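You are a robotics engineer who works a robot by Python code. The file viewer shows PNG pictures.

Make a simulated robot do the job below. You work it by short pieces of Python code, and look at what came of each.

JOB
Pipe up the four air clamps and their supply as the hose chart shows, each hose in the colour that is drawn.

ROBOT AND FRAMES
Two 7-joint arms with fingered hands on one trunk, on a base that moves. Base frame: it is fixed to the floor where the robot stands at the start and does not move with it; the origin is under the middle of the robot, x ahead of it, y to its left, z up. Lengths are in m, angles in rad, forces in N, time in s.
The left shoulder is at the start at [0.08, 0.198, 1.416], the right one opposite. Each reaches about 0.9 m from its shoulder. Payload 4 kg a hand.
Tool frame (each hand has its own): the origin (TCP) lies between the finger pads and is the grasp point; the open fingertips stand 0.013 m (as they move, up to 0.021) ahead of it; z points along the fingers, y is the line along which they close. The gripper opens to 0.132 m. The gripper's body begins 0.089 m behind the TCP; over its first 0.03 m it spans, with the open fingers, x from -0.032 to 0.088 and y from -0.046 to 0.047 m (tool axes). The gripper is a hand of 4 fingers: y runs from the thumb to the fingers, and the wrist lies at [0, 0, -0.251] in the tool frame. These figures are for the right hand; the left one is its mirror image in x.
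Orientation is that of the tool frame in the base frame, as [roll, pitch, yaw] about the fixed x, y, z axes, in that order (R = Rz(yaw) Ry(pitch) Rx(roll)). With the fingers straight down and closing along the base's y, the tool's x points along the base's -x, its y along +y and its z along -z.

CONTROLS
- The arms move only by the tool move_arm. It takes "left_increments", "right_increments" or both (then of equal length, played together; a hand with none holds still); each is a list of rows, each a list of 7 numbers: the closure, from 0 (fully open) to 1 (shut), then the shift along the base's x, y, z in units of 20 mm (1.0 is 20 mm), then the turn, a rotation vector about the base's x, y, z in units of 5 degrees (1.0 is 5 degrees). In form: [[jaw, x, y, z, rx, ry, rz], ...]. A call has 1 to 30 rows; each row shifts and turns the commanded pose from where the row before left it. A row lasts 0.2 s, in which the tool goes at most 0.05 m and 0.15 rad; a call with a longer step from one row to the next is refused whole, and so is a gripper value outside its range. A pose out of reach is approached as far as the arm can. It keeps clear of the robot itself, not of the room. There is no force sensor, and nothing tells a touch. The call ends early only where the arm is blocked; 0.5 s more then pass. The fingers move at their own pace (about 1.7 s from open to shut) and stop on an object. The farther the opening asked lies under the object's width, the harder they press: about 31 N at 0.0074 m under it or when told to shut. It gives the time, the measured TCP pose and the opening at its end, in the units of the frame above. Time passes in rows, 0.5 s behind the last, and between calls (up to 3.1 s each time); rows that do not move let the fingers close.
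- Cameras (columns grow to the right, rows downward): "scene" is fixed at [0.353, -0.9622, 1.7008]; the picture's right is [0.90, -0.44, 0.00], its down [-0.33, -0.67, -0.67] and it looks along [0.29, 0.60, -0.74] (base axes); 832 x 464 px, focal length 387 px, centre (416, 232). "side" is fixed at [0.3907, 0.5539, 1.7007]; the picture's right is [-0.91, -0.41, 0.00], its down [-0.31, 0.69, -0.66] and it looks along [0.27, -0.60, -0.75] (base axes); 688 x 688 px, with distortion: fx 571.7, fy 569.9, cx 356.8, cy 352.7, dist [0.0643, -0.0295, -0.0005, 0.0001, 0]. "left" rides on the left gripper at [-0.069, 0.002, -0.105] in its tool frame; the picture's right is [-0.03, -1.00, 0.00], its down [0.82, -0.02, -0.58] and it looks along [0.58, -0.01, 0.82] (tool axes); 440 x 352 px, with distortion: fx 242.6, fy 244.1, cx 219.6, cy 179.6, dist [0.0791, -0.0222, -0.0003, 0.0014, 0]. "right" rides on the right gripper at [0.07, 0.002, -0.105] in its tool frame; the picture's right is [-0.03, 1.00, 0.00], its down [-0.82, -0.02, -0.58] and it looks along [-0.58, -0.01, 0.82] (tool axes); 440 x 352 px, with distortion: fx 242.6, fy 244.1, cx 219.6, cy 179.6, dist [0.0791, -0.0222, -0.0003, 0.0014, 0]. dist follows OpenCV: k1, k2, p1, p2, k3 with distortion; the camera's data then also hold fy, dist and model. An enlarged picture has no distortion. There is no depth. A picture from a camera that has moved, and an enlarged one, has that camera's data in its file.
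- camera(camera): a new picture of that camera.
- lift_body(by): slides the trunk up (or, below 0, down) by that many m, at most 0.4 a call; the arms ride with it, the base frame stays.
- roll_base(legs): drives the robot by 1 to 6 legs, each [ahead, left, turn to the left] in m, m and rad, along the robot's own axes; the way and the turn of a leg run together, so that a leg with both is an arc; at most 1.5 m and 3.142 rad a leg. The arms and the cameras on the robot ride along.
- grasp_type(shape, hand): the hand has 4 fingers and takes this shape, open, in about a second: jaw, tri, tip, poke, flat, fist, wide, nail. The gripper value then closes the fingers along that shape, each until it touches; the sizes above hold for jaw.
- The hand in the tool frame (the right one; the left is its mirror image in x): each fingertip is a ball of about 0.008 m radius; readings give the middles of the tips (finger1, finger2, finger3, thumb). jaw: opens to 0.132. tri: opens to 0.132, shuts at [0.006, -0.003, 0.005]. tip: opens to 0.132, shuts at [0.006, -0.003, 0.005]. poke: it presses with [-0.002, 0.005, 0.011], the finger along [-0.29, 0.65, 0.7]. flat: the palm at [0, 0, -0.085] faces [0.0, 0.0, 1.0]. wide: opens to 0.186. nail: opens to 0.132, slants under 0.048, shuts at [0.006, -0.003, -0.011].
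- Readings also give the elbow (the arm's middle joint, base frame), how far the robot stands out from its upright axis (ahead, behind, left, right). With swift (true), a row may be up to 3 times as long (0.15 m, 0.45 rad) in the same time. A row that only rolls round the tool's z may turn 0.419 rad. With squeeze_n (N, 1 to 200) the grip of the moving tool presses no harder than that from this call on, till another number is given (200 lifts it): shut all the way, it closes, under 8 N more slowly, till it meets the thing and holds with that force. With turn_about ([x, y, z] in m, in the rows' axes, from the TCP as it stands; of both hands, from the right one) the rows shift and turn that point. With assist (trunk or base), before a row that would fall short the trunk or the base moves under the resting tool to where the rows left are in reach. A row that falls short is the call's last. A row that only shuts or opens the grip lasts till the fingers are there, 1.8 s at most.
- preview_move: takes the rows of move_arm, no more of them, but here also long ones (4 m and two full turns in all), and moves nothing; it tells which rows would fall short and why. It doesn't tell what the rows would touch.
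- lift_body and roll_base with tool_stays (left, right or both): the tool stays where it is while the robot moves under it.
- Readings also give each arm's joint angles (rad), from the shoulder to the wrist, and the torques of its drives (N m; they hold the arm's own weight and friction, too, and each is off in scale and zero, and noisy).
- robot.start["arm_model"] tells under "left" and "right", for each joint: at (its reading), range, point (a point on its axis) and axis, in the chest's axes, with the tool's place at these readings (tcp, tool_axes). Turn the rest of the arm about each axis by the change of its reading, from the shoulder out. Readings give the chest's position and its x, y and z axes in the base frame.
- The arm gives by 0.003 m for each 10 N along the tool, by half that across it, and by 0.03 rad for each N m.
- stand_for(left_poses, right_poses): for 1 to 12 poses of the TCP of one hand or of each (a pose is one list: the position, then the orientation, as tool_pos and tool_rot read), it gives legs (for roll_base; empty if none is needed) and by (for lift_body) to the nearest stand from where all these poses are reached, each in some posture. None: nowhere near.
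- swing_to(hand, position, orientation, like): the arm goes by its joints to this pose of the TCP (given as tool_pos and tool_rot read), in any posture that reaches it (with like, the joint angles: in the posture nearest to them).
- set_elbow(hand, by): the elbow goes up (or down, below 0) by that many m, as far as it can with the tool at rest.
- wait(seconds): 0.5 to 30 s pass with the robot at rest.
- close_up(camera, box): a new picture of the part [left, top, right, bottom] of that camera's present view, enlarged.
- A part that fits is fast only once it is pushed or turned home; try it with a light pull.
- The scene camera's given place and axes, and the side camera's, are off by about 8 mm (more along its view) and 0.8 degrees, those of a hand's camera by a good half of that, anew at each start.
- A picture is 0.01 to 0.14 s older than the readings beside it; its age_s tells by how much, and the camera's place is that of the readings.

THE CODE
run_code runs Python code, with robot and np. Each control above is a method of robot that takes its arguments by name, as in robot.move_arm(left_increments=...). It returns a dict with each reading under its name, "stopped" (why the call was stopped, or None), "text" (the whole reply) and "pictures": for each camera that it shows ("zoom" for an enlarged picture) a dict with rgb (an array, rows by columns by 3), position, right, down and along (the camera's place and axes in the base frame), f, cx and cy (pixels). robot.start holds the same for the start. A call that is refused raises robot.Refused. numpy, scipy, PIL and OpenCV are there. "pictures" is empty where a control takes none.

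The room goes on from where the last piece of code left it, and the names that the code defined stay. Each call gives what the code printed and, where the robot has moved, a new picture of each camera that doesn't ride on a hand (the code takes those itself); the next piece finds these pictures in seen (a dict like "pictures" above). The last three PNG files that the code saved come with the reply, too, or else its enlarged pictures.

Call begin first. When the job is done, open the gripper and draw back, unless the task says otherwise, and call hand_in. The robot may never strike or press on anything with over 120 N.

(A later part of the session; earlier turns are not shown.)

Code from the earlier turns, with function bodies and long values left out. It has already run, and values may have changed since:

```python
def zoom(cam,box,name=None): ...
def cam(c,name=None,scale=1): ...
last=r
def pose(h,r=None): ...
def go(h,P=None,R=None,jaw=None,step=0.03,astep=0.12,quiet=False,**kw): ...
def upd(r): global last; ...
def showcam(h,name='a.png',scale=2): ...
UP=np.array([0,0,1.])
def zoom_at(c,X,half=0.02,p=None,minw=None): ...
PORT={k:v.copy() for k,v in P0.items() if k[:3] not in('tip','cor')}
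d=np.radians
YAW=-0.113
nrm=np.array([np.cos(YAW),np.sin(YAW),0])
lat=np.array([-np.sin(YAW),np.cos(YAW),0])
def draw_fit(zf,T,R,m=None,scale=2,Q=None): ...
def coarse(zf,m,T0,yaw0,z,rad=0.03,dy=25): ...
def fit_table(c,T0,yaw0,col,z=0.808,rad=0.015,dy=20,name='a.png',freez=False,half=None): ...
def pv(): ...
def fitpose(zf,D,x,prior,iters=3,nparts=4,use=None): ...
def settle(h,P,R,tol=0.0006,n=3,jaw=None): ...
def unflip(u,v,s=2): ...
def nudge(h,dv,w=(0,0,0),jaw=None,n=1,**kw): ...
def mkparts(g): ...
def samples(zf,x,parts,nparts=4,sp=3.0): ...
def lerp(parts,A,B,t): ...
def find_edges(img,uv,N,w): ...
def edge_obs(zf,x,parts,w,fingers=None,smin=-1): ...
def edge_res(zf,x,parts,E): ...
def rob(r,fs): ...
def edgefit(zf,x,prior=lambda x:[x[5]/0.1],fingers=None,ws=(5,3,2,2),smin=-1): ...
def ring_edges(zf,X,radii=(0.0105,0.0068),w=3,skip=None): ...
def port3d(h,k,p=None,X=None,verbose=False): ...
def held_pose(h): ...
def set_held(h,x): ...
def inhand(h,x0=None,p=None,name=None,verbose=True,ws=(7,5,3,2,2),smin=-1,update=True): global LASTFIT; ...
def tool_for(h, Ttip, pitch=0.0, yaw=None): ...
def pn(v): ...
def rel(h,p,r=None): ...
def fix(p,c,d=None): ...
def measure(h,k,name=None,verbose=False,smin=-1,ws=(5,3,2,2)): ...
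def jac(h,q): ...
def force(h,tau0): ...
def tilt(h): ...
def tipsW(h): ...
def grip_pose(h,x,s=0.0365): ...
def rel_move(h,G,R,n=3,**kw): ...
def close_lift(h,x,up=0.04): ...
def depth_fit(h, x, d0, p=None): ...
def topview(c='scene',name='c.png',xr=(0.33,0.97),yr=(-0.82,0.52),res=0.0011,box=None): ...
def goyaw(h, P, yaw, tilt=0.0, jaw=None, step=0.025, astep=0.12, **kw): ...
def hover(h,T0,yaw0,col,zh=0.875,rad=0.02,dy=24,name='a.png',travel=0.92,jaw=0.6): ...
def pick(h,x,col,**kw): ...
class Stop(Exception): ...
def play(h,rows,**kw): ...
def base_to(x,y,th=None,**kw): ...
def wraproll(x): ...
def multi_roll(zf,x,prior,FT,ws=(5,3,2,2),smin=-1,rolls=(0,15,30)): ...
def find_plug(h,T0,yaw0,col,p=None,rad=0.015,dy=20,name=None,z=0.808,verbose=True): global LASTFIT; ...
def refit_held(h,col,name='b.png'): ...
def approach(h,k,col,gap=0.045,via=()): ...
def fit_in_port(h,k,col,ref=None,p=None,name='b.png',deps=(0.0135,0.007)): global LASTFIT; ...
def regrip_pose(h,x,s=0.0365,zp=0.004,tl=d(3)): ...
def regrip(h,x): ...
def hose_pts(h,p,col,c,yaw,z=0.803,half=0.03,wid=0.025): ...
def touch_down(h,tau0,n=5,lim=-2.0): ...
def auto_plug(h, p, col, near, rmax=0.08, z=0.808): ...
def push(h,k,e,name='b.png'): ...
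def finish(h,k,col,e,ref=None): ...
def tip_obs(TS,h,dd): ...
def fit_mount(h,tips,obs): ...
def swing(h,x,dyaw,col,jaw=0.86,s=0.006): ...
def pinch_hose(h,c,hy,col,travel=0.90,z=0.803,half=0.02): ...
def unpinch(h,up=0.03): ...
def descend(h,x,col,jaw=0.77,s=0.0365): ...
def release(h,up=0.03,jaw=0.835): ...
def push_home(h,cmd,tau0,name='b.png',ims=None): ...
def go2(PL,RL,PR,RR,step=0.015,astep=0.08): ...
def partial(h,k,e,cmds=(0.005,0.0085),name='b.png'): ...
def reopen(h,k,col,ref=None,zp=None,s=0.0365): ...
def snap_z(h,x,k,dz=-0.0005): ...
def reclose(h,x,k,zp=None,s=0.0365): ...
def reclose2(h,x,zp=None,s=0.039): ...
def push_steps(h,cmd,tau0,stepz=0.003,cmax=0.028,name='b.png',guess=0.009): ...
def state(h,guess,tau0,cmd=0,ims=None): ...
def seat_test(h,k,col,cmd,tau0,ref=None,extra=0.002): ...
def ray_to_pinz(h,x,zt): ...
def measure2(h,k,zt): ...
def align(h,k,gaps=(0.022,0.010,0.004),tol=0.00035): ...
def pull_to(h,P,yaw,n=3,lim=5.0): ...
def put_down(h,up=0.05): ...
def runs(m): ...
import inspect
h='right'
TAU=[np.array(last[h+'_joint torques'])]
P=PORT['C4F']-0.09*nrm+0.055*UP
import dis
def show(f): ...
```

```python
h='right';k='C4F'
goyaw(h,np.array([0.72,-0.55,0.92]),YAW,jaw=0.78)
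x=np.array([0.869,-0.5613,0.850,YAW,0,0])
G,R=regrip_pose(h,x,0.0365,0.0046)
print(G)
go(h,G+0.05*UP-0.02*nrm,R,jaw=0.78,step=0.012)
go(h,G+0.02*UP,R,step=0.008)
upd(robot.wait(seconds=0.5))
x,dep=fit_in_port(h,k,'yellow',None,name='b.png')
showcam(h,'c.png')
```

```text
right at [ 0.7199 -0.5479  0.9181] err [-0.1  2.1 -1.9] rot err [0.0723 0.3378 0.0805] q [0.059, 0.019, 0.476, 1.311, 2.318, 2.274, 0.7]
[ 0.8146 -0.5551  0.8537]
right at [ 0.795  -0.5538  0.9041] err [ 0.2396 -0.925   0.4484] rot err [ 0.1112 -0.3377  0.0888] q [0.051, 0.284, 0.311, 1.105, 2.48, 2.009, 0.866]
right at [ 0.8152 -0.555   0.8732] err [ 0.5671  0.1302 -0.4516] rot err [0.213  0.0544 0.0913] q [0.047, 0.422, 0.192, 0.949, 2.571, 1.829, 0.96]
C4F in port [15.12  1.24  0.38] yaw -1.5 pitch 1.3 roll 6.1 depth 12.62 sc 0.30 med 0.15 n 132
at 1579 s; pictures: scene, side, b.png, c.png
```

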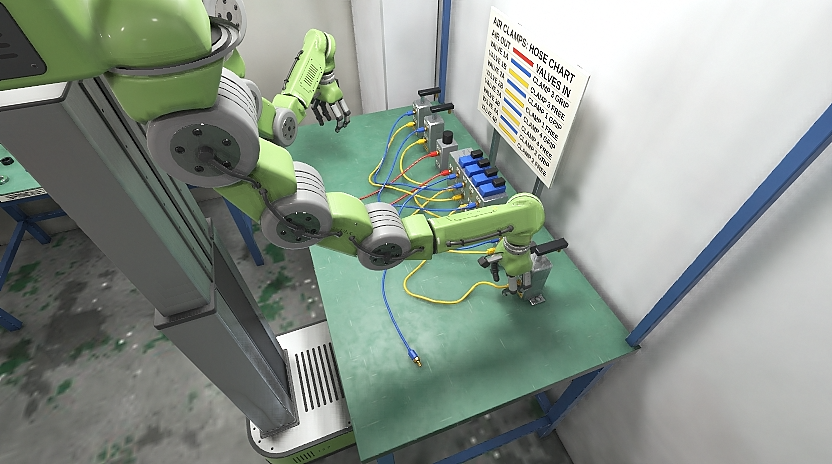

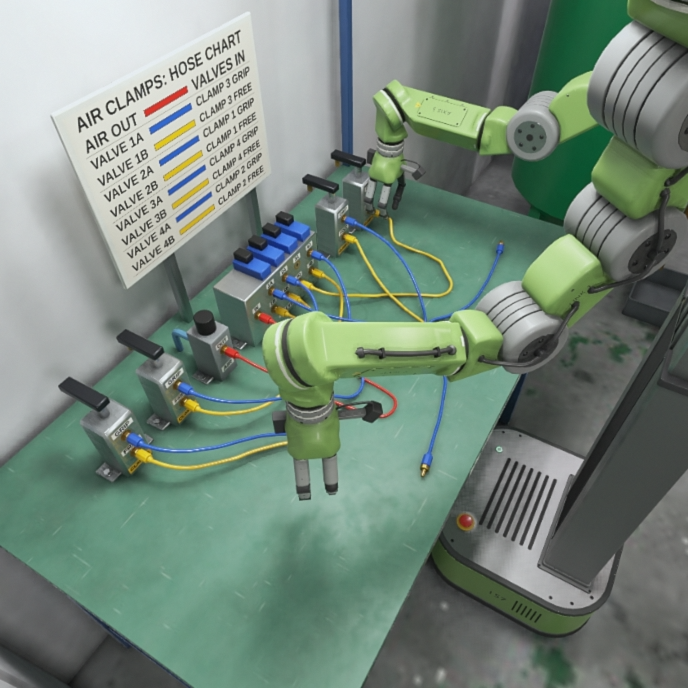

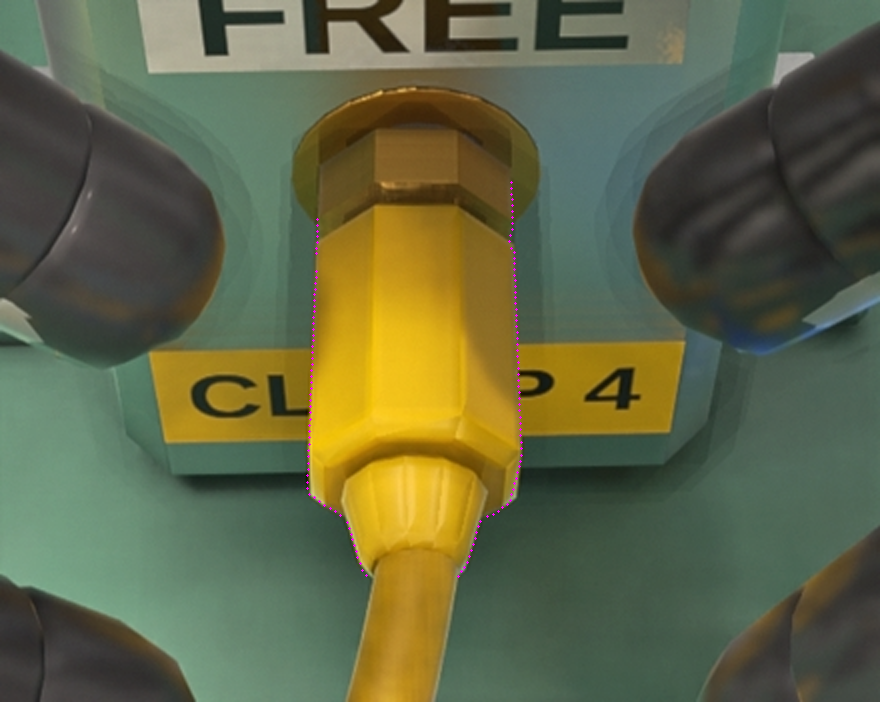

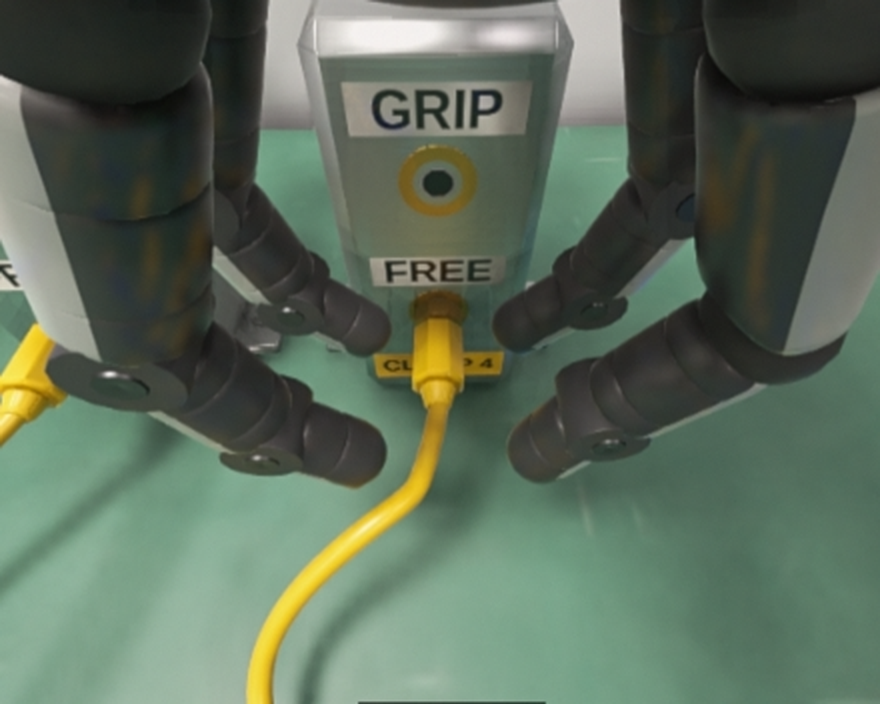

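```python
x[3:]=[x[3],0,0]
x,dep,F,good,tau0=reclose2(h,x,s=0.0375)
showcam(h,'c.png')
```

```text
move [  0.29   0.87 -21.26]
[[0.0182, 0.0043, 0.0009], [-0.0185, 0.012, 0.0039], [-0.0188, -0.0131, 0.0037], [0.0184, -0.0042, 0.0006]]
  cmd 0.0 depth 10.46 (sc 0.20) F [ 0.  -0.9  0.3] yaw -1.7 pitch -18.2 pinch s 27.1 z -9.6 med 0.47 n 59 BAD FIT
at 1583 s; pictures: scene, side, b.png, c.png
```

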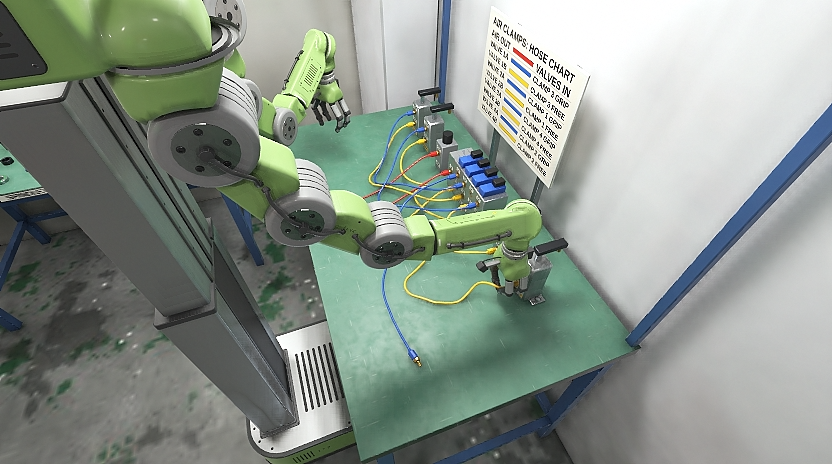

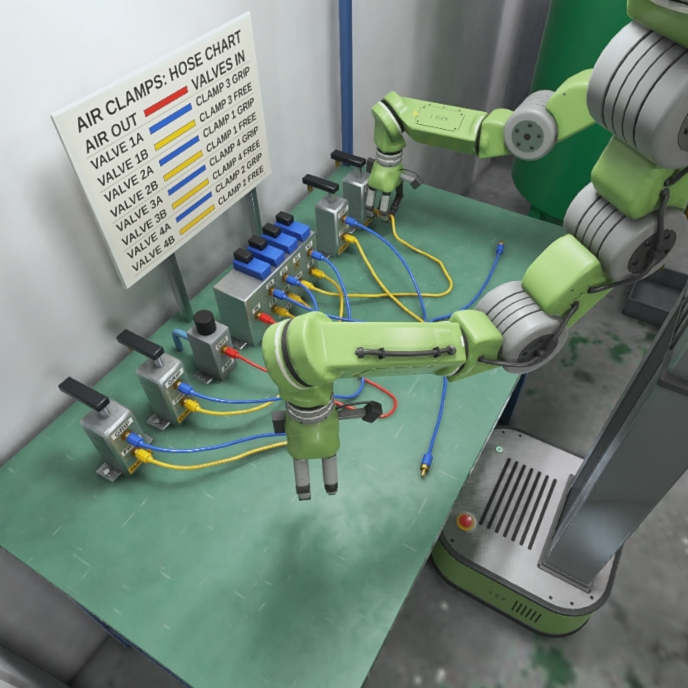

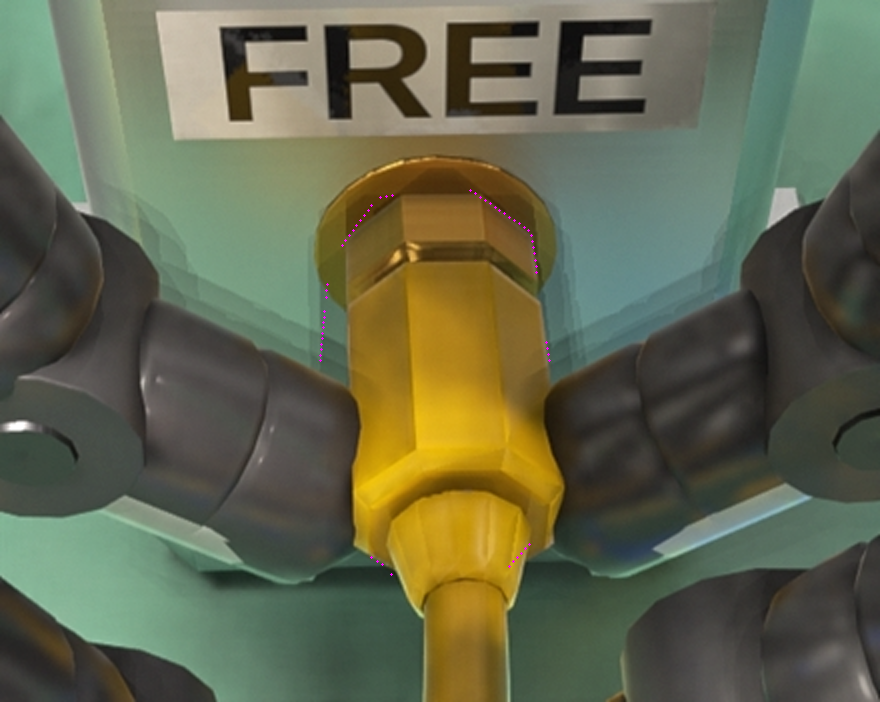

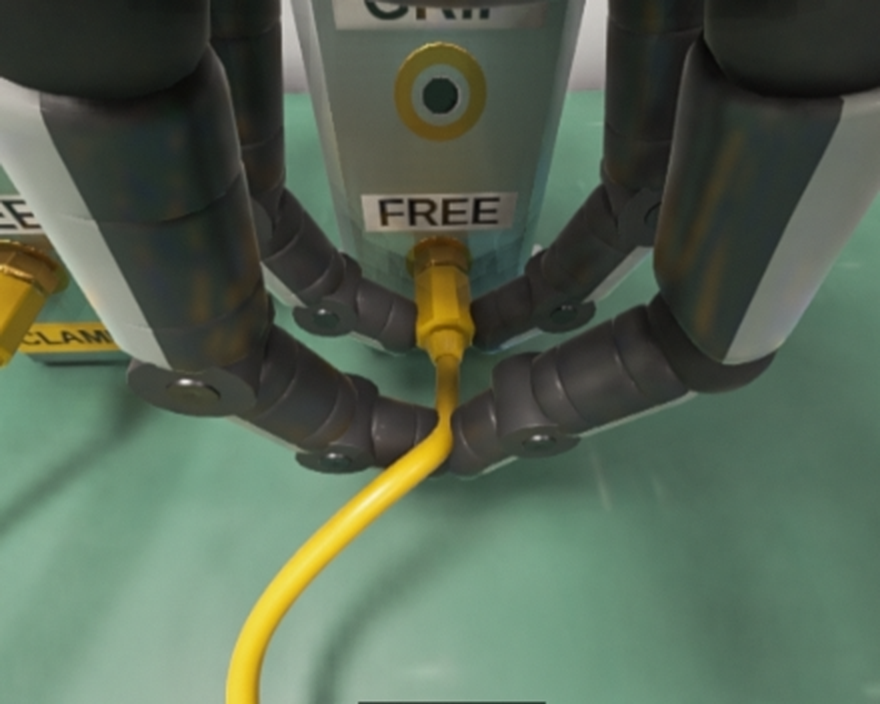

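```python
from PIL import Image
def shot():
    p=cam(h)
    z=zoom_at(h,p,PORT[k]-0.012*nrm,0.022) if False else None
    r=robot.close_up(camera=h,box=[195,105,245,165])
    return r['pictures']['zoom']['rgb']
ims=[shot()]
cmd=0
for i in range(7):
    nudge(h,0.0015*nrm,n=2); cmd+=0.0015
    upd(robot.wait(seconds=0.5))
    F=force(h,tau0); print(cmd, np.round([F@nrm,F@lat,F[2]],1), pose(h)[0])
    if F@nrm>15: break
ims.append(shot())
Image.fromarray(np.hstack(ims)).save('b.png')
```

```text
0.0015 [3.  0.2 0.1] [ 0.8145 -0.5535  0.8523]
0.003 [ 7.4 -0.1 -1. ] [ 0.8147 -0.5535  0.8519]
0.0045000000000000005 [ 9.  -0.5 -1. ] [ 0.8151 -0.5538  0.8503]
0.006 [11.4  0.2 -0.9] [ 0.8154 -0.5536  0.8501]
0.0075 [13.1 -0.  -1.3] [ 0.816  -0.5532  0.85  ]
0.009 [15.3  0.  -1.9] [ 0.8161 -0.5531  0.8499]
at 1589 s; pictures: scene, side, b.png
```

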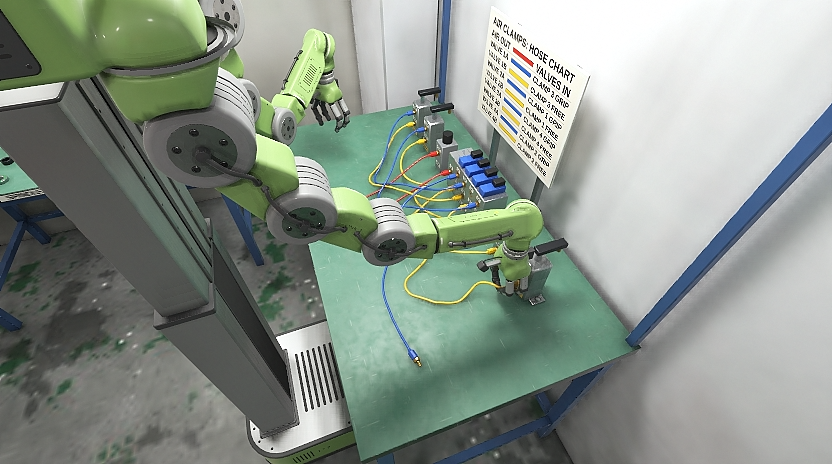

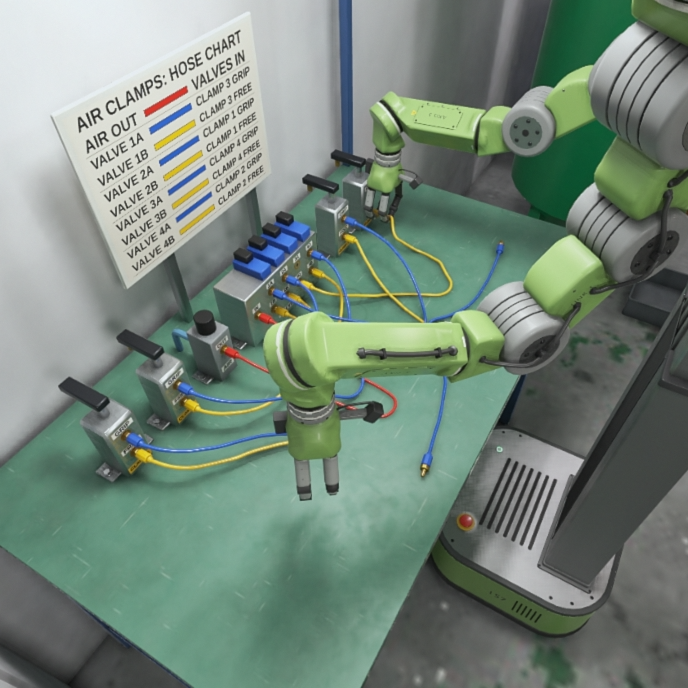

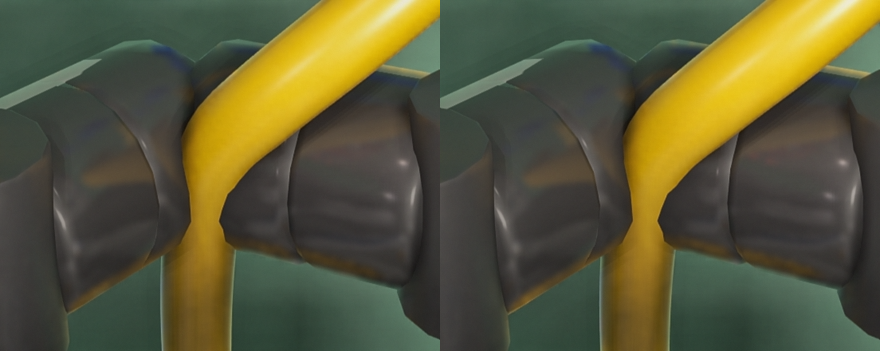

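```python
def shot():
    r=robot.close_up(camera=h,box=[195,198,245,243])
    return r['pictures']['zoom']['rgb'][::-1,::-1]
ims=[shot()]
for dv in [-0.004,-0.004,-0.0015,-0.0015,-0.0015]:
    nudge(h,dv*nrm,n=2); cmd+=dv
    upd(robot.wait(seconds=0.5))
    F=force(h,tau0); print(round(cmd,4), np.round([F@nrm,F@lat,F[2]],1), pose(h)[0])
    if F@nrm<-4.5: break
ims.append(shot())
Image.fromarray(np.hstack(ims)).resize((1400,int(1400*ims[0].shape[0]/(2*ims[0].shape[1])))).save('b.png')
```

```text
0.005 [ 9.2 -0.6 -0. ] [ 0.8147 -0.5536  0.8522]
0.001 [ 0.7 -0.1  1.2] [ 0.8144 -0.5535  0.8525]
-0.0005 [-2.5  0.4  1. ] [ 0.8152 -0.5537  0.8533]
-0.002 [-5.2 -0.3  1.8] [ 0.815  -0.5538  0.8536]
at 1594 s; pictures: scene, side, b.png
```

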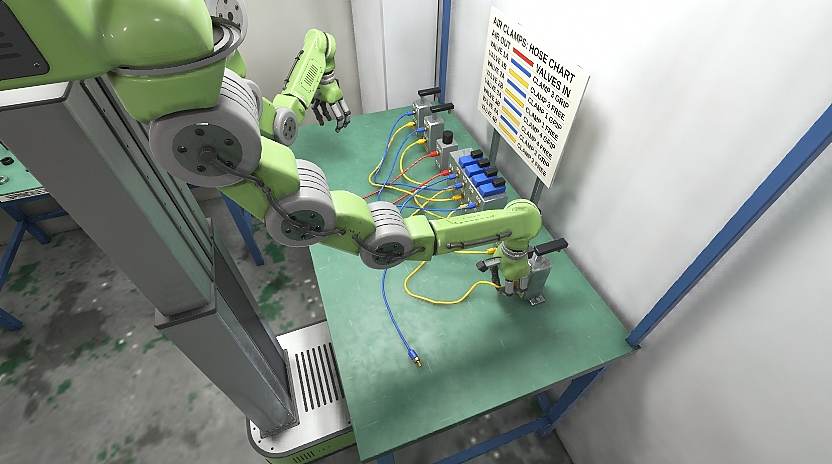

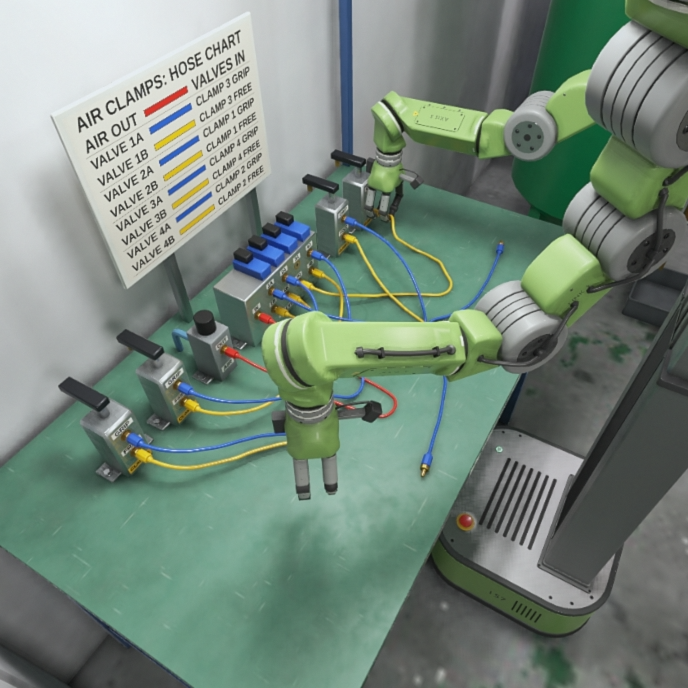

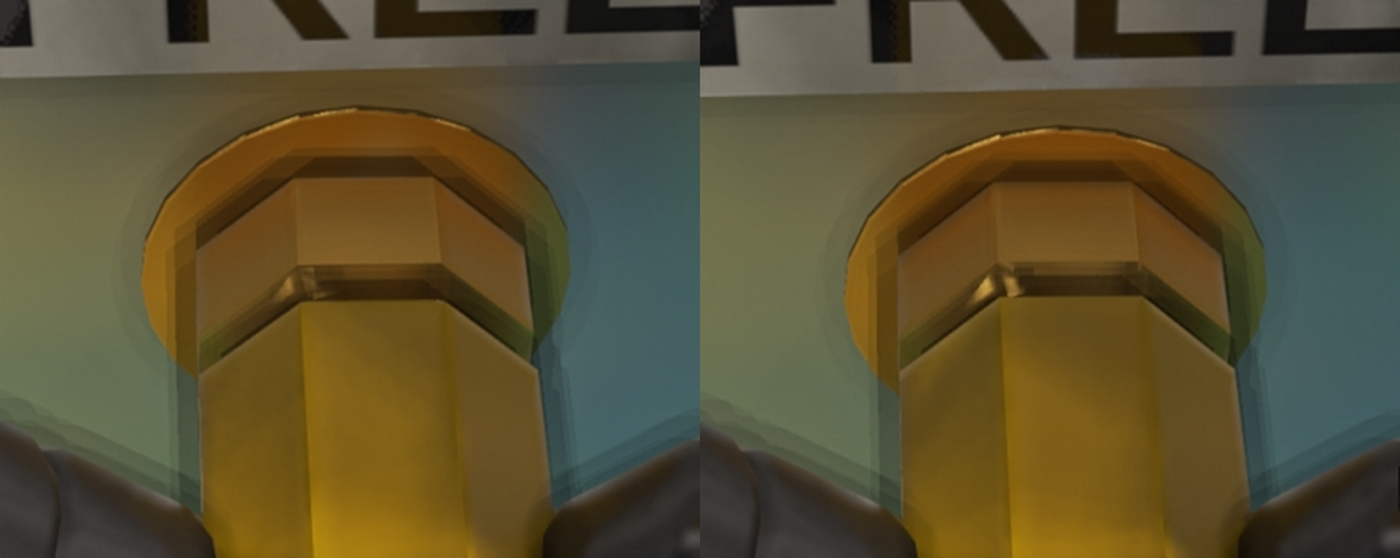

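```python
nudge(h,0.0028*nrm,n=2)
release(h)
print(fit_in_port(h,k,'yellow',None,name='b.png'))
showcam(h,'c.png')
```

```text
C4F in port [13.61  1.23  1.44] yaw -0.2 pitch -0.2 roll 1.1 depth 14.23 sc 0.29 med 0.14 n 124
(array([ 0.8692, -0.561 ,  0.8497, -0.1169, -0.0042,  0.0196]), np.float64(0.014232094682703738))
at 1600 s; pictures: scene, side, b.png, c.png
```

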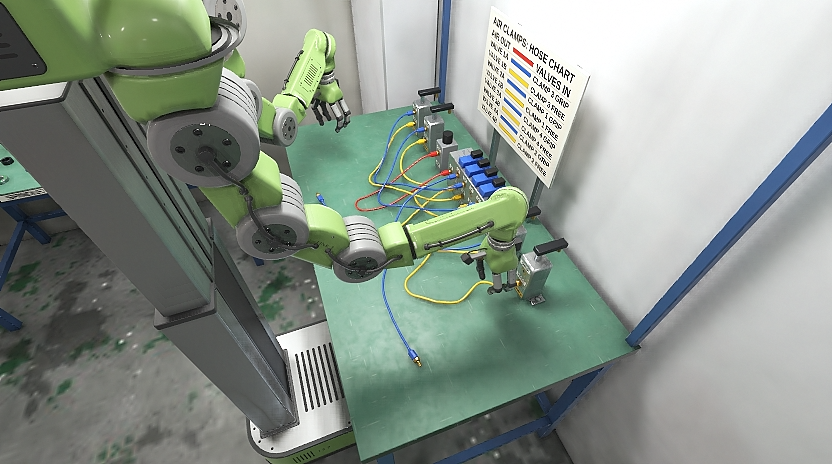

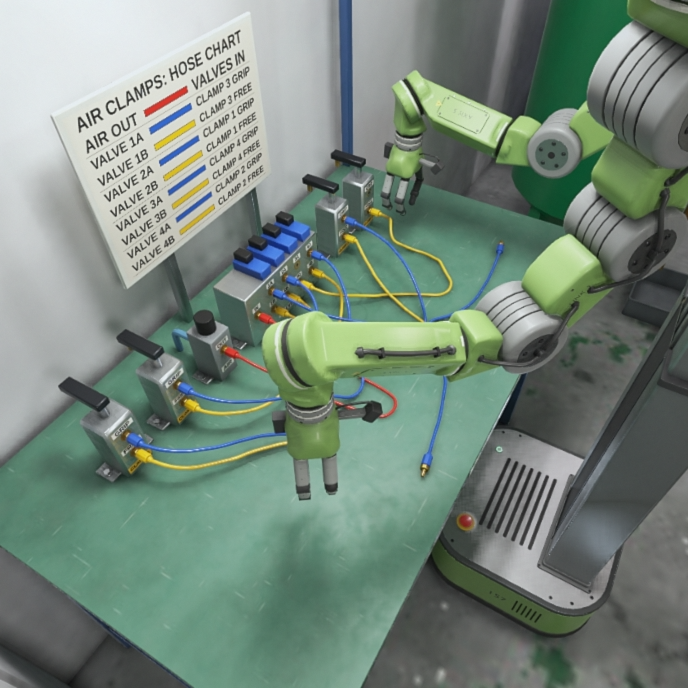

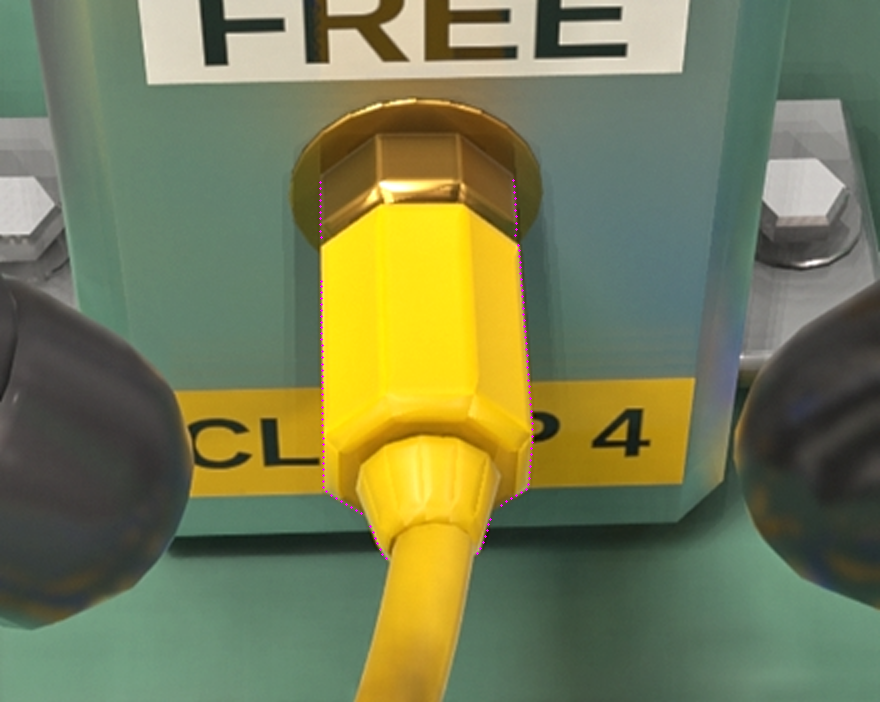

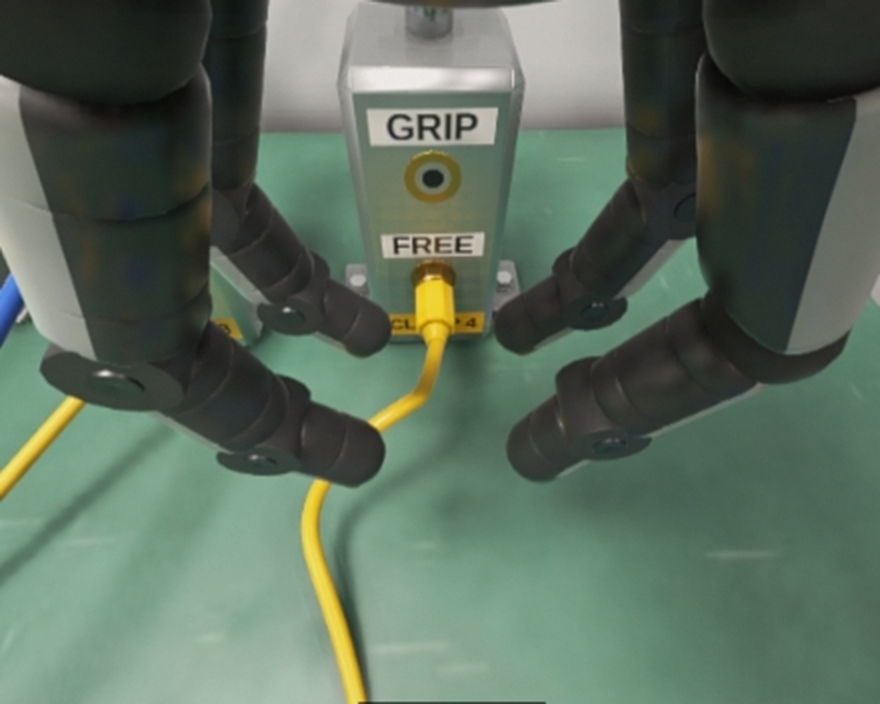

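```python
print(np.round(PORT['C4F'],4),np.round(PORT['C3F'],4),np.round(PORT['C3G'],4), (PORT['C3F']-PORT['C4F'])@nrm, [round(1000*(PORT[q]-PORT['C4F'])@nrm,1) for q in PORT], list(PORT))
goyaw(h,np.array([0.74,-0.62,0.93]),YAW,jaw=0.6)
base_to(0.28,-0.29)
goyaw(h,np.array([0.76,-0.70,0.92]),YAW+d(90),jaw=0.6)
P=PORT['C4F']-0.003*nrm-0.14*lat; P[2]=0.88
goyaw(h,P,YAW+d(90),step=0.012)
upd(robot.wait(seconds=0.5))
p=cam(h); showcam(h,'c.png')
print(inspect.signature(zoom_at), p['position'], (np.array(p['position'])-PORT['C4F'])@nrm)
```

```text
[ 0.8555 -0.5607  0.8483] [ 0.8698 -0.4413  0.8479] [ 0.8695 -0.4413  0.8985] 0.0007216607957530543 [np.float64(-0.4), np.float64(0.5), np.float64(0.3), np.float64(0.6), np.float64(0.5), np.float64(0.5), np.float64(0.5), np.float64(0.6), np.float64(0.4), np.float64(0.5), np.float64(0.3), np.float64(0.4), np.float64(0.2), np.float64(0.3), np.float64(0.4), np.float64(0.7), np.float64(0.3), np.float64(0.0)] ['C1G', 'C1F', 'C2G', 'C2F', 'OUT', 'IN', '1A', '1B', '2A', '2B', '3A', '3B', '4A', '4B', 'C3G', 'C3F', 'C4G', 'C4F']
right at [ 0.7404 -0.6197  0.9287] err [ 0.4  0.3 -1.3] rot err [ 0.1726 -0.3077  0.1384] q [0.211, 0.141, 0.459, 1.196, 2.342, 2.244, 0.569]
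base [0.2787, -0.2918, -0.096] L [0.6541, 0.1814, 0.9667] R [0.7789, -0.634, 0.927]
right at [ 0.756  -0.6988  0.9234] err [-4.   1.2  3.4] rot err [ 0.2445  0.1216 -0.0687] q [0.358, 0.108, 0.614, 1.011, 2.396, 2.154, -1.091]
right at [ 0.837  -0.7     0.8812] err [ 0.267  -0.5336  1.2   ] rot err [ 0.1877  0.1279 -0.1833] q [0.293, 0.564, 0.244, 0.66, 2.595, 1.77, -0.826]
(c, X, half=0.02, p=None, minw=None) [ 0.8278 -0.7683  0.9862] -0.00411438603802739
at 1608 s; pictures: scene, side, c.png
```

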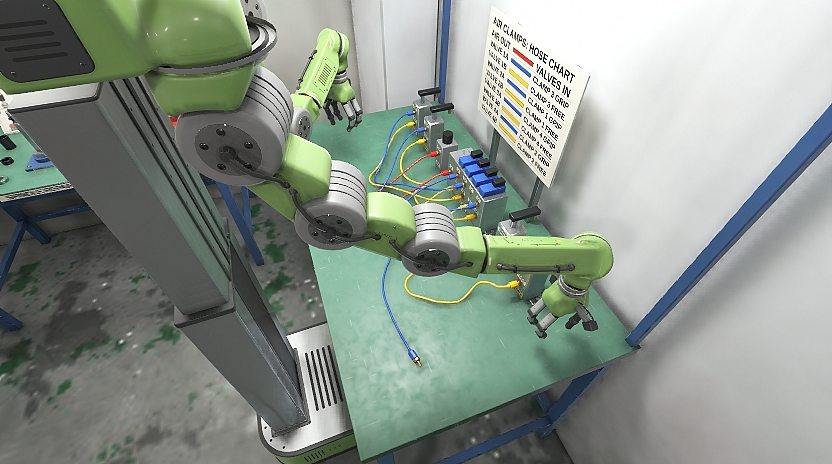

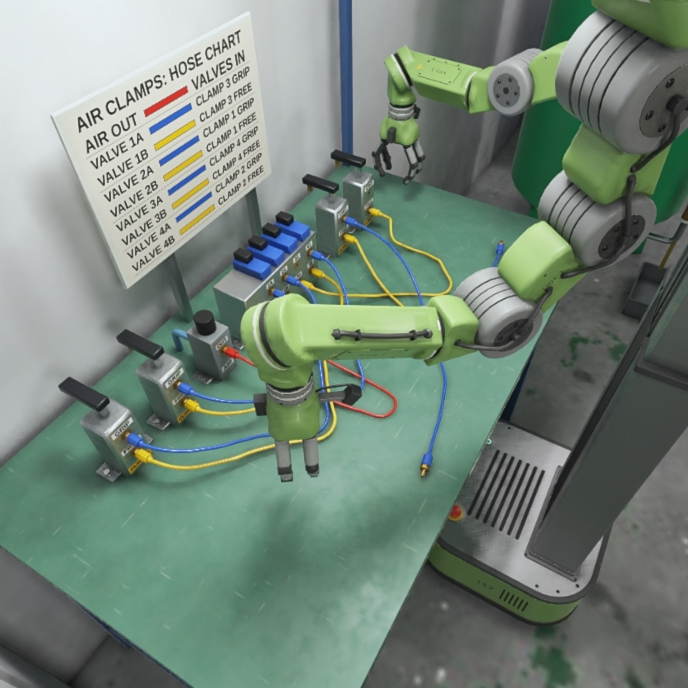

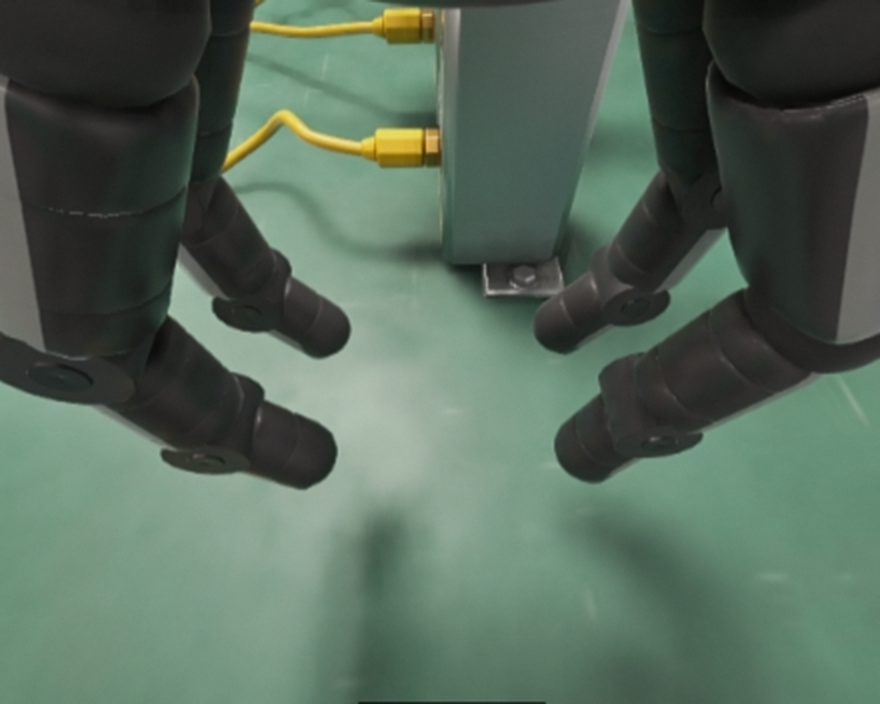

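```python
def side_ims(h,ks,name='b.png',half=0.018):
    p=cam(h); ims=[]
    for q in ks:
        z=zoom_at(h,PORT[q]-0.008*nrm,half,p)
        im=np.array(z['rgb'])[::-1,::-1]
        ims.append(np.array(Image.fromarray(im).resize((660,528))))
    Image.fromarray(np.hstack(ims)).save(name)
side_ims(h,['C4F','C3F'])
```

```text
at 1608 s; pictures: b.png
```

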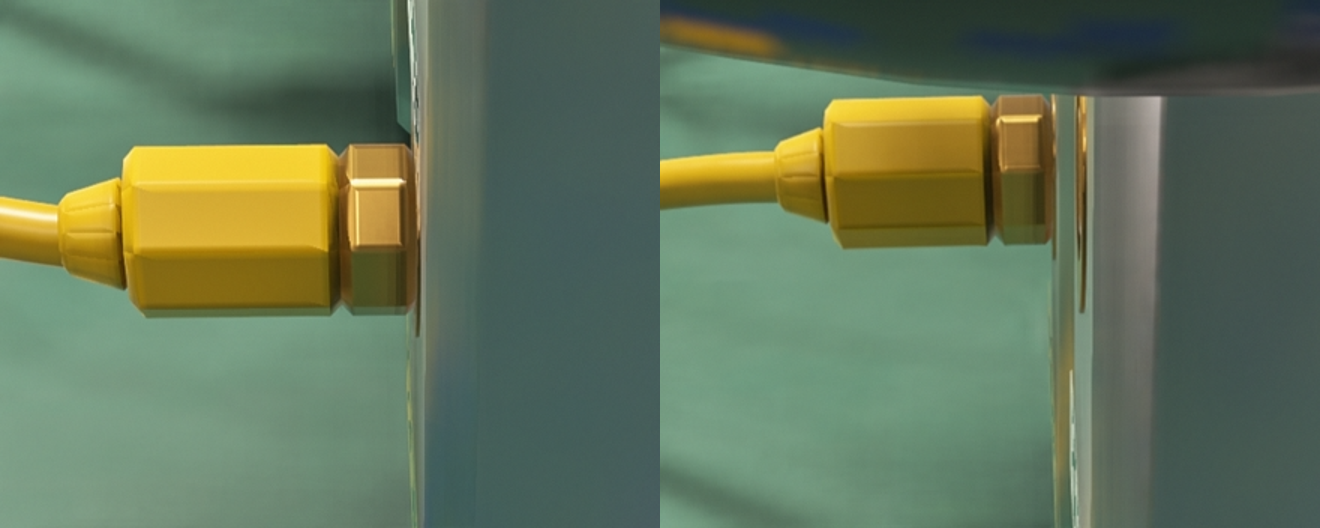

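```python
goyaw('right',np.array([0.74,-0.70,0.92]),YAW+d(90),step=0.015)
goyaw('right',np.array([0.70,-0.62,0.93]),d(0))
base_to(0.08,-0.27)
goyaw('right',np.array([0.52,-0.57,0.93]),d(-83))
h='left'
x=hover(h,(0.4869,0.0651),d(102),'blue',travel=0.93,name='a.png')
print(x,np.degrees(x[3:]),LASTFIT['med'])
```

```text
right at [ 0.7412 -0.7004  0.9188] err [ 1.2 -0.4 -1.2] rot err [ 0.0219 -0.3248  0.3892] q [0.375, 0.044, 0.63, 1.063, 2.398, 2.149, -1.114]
right at [ 0.7006 -0.6192  0.9318] err [0.6 0.8 1.8] rot err [-0.2632 -0.057  -0.1487] q [0.234, -0.157, 0.583, 1.44, 2.248, 2.375, 0.349]
base [0.0797, -0.2721, -0.094] L [0.4478, 0.2044, 0.9677] R [0.4985, -0.5973, 0.9314]
right at [ 0.523  -0.5695  0.9325] err [3.  0.5 2.5] rot err [-0.1317  0.1336 -0.113 ] q [0.148, -0.005, 0.367, 1.538, 2.199, 2.44, 1.838]
left at [0.5003 0.0075 0.9306] err [0.9253 1.0889 0.6   ] rot err [0.093  0.1132 0.1585] q [0.365, -0.129, 0.248, 1.833, 2.122, 2.541, 2.068]
plug tip [0.4891 0.063  0.8057] ypr [94.5 -1.4 10.1] med 0.14 n 208
[ 0.4891  0.063   0.8057  1.6501 -0.0248  0.1754] [94.5413 -1.4193 10.0525] 0.13958536807610067
at 1623 s; pictures: scene, side, a.png, b.png
```

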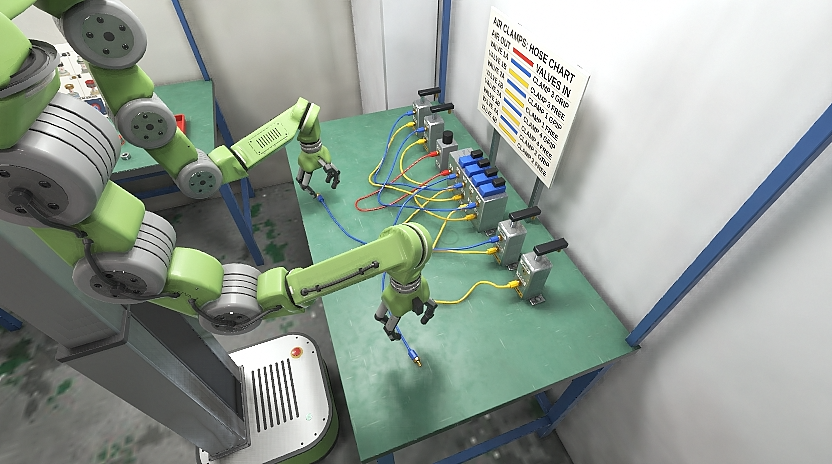

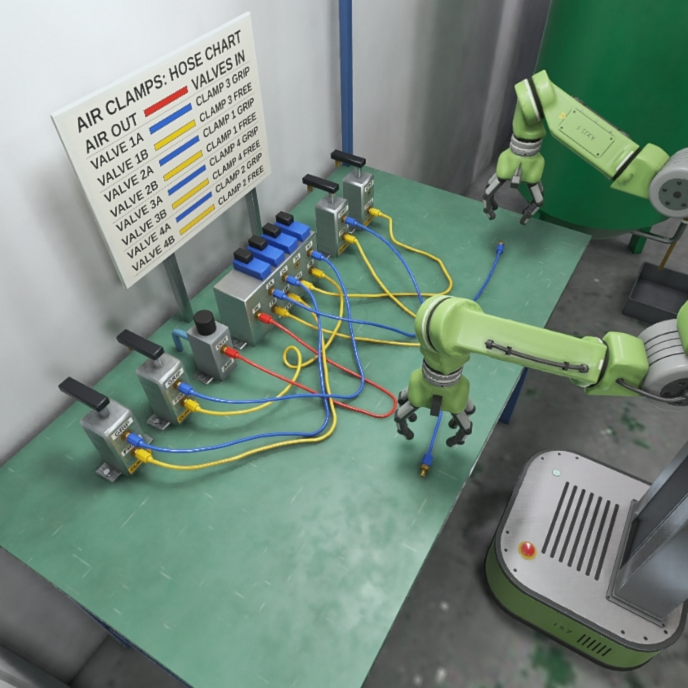

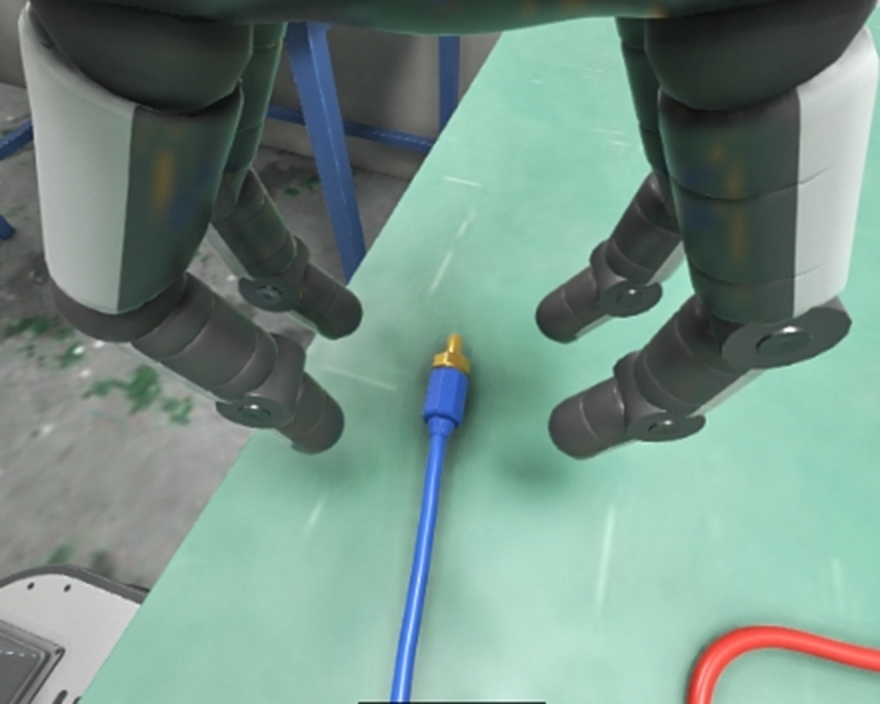

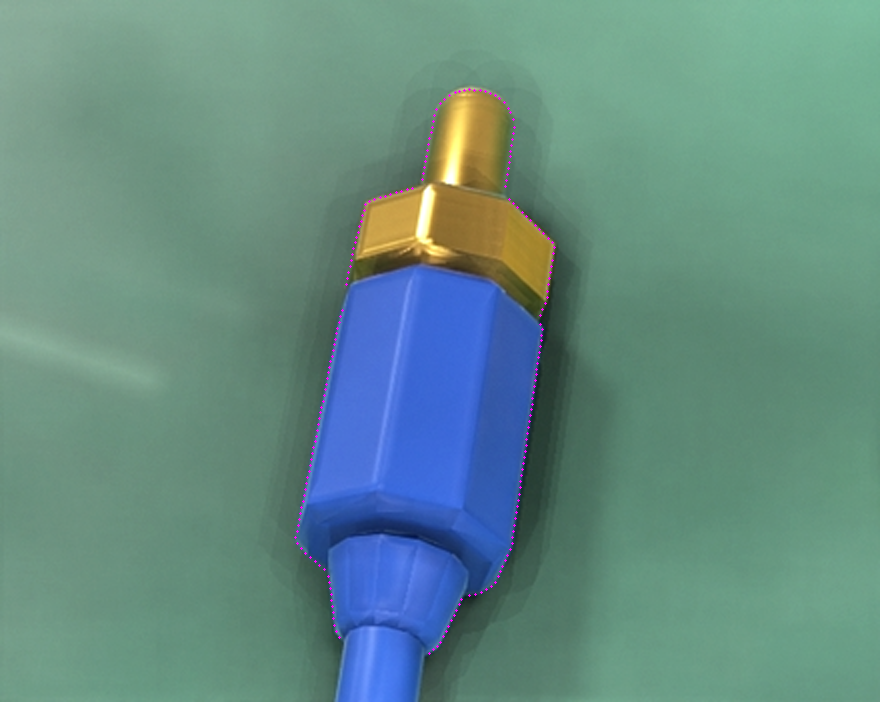

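```python
r=descend(h,x,'blue')
if r is not None: x=r
close_lift(h,x,up=0.025)
refit_held(h,'blue',name='c.png')
h='right'
x=hover(h,(0.527,-0.625),d(-83),'blue',travel=0.92,name='a.png')
print(x,np.degrees(x[3:]),LASTFIT['med'])
```

```text
plug tip [0.4894 0.0642 0.8059] ypr [94.4 -1.1  9.7] med 0.14 n 198
touch [ 1.2 -0.1 -2.3] [0.4923 0.0089 0.8146]
plug ypr [94.5 -0.8  9.9] in tool tip [53.7  0.1  9.6] pinch s 35.7 y -0.1 z 9.1 relpitch -0.8 med 0.15 n 212
tips [[-0.0182, 0.0043, 0.0024], [0.0181, 0.0123, 0.0035], [0.0181, -0.0132, 0.0037], [-0.0189, -0.0069, 0.0021]]
plug ypr [94.3 -1.4  3.1] in tool tip [53.9 -0.   8.6] pinch s 35.9 y -0.3 z 7.8 relpitch -1.4 med 0.13 n 132
right at [ 0.5186 -0.5668  0.9189] err [-1.0878 -1.3528 -1.1   ] rot err [-0.0181  0.1474  0.0018] q [0.141, -0.01, 0.333, 1.545, 2.241, 2.384, 1.881]
plug tip [ 0.5304 -0.6292  0.808 ] ypr [-81.9  -1.8  44.6] med 0.14 n 203
[ 0.5304 -0.6292  0.808  -1.4298 -0.0318  0.7785] [-81.9191  -1.8202  44.6071] 0.14319789155027532
at 1636 s; pictures: scene, side, c.png, a.png, b.png
```

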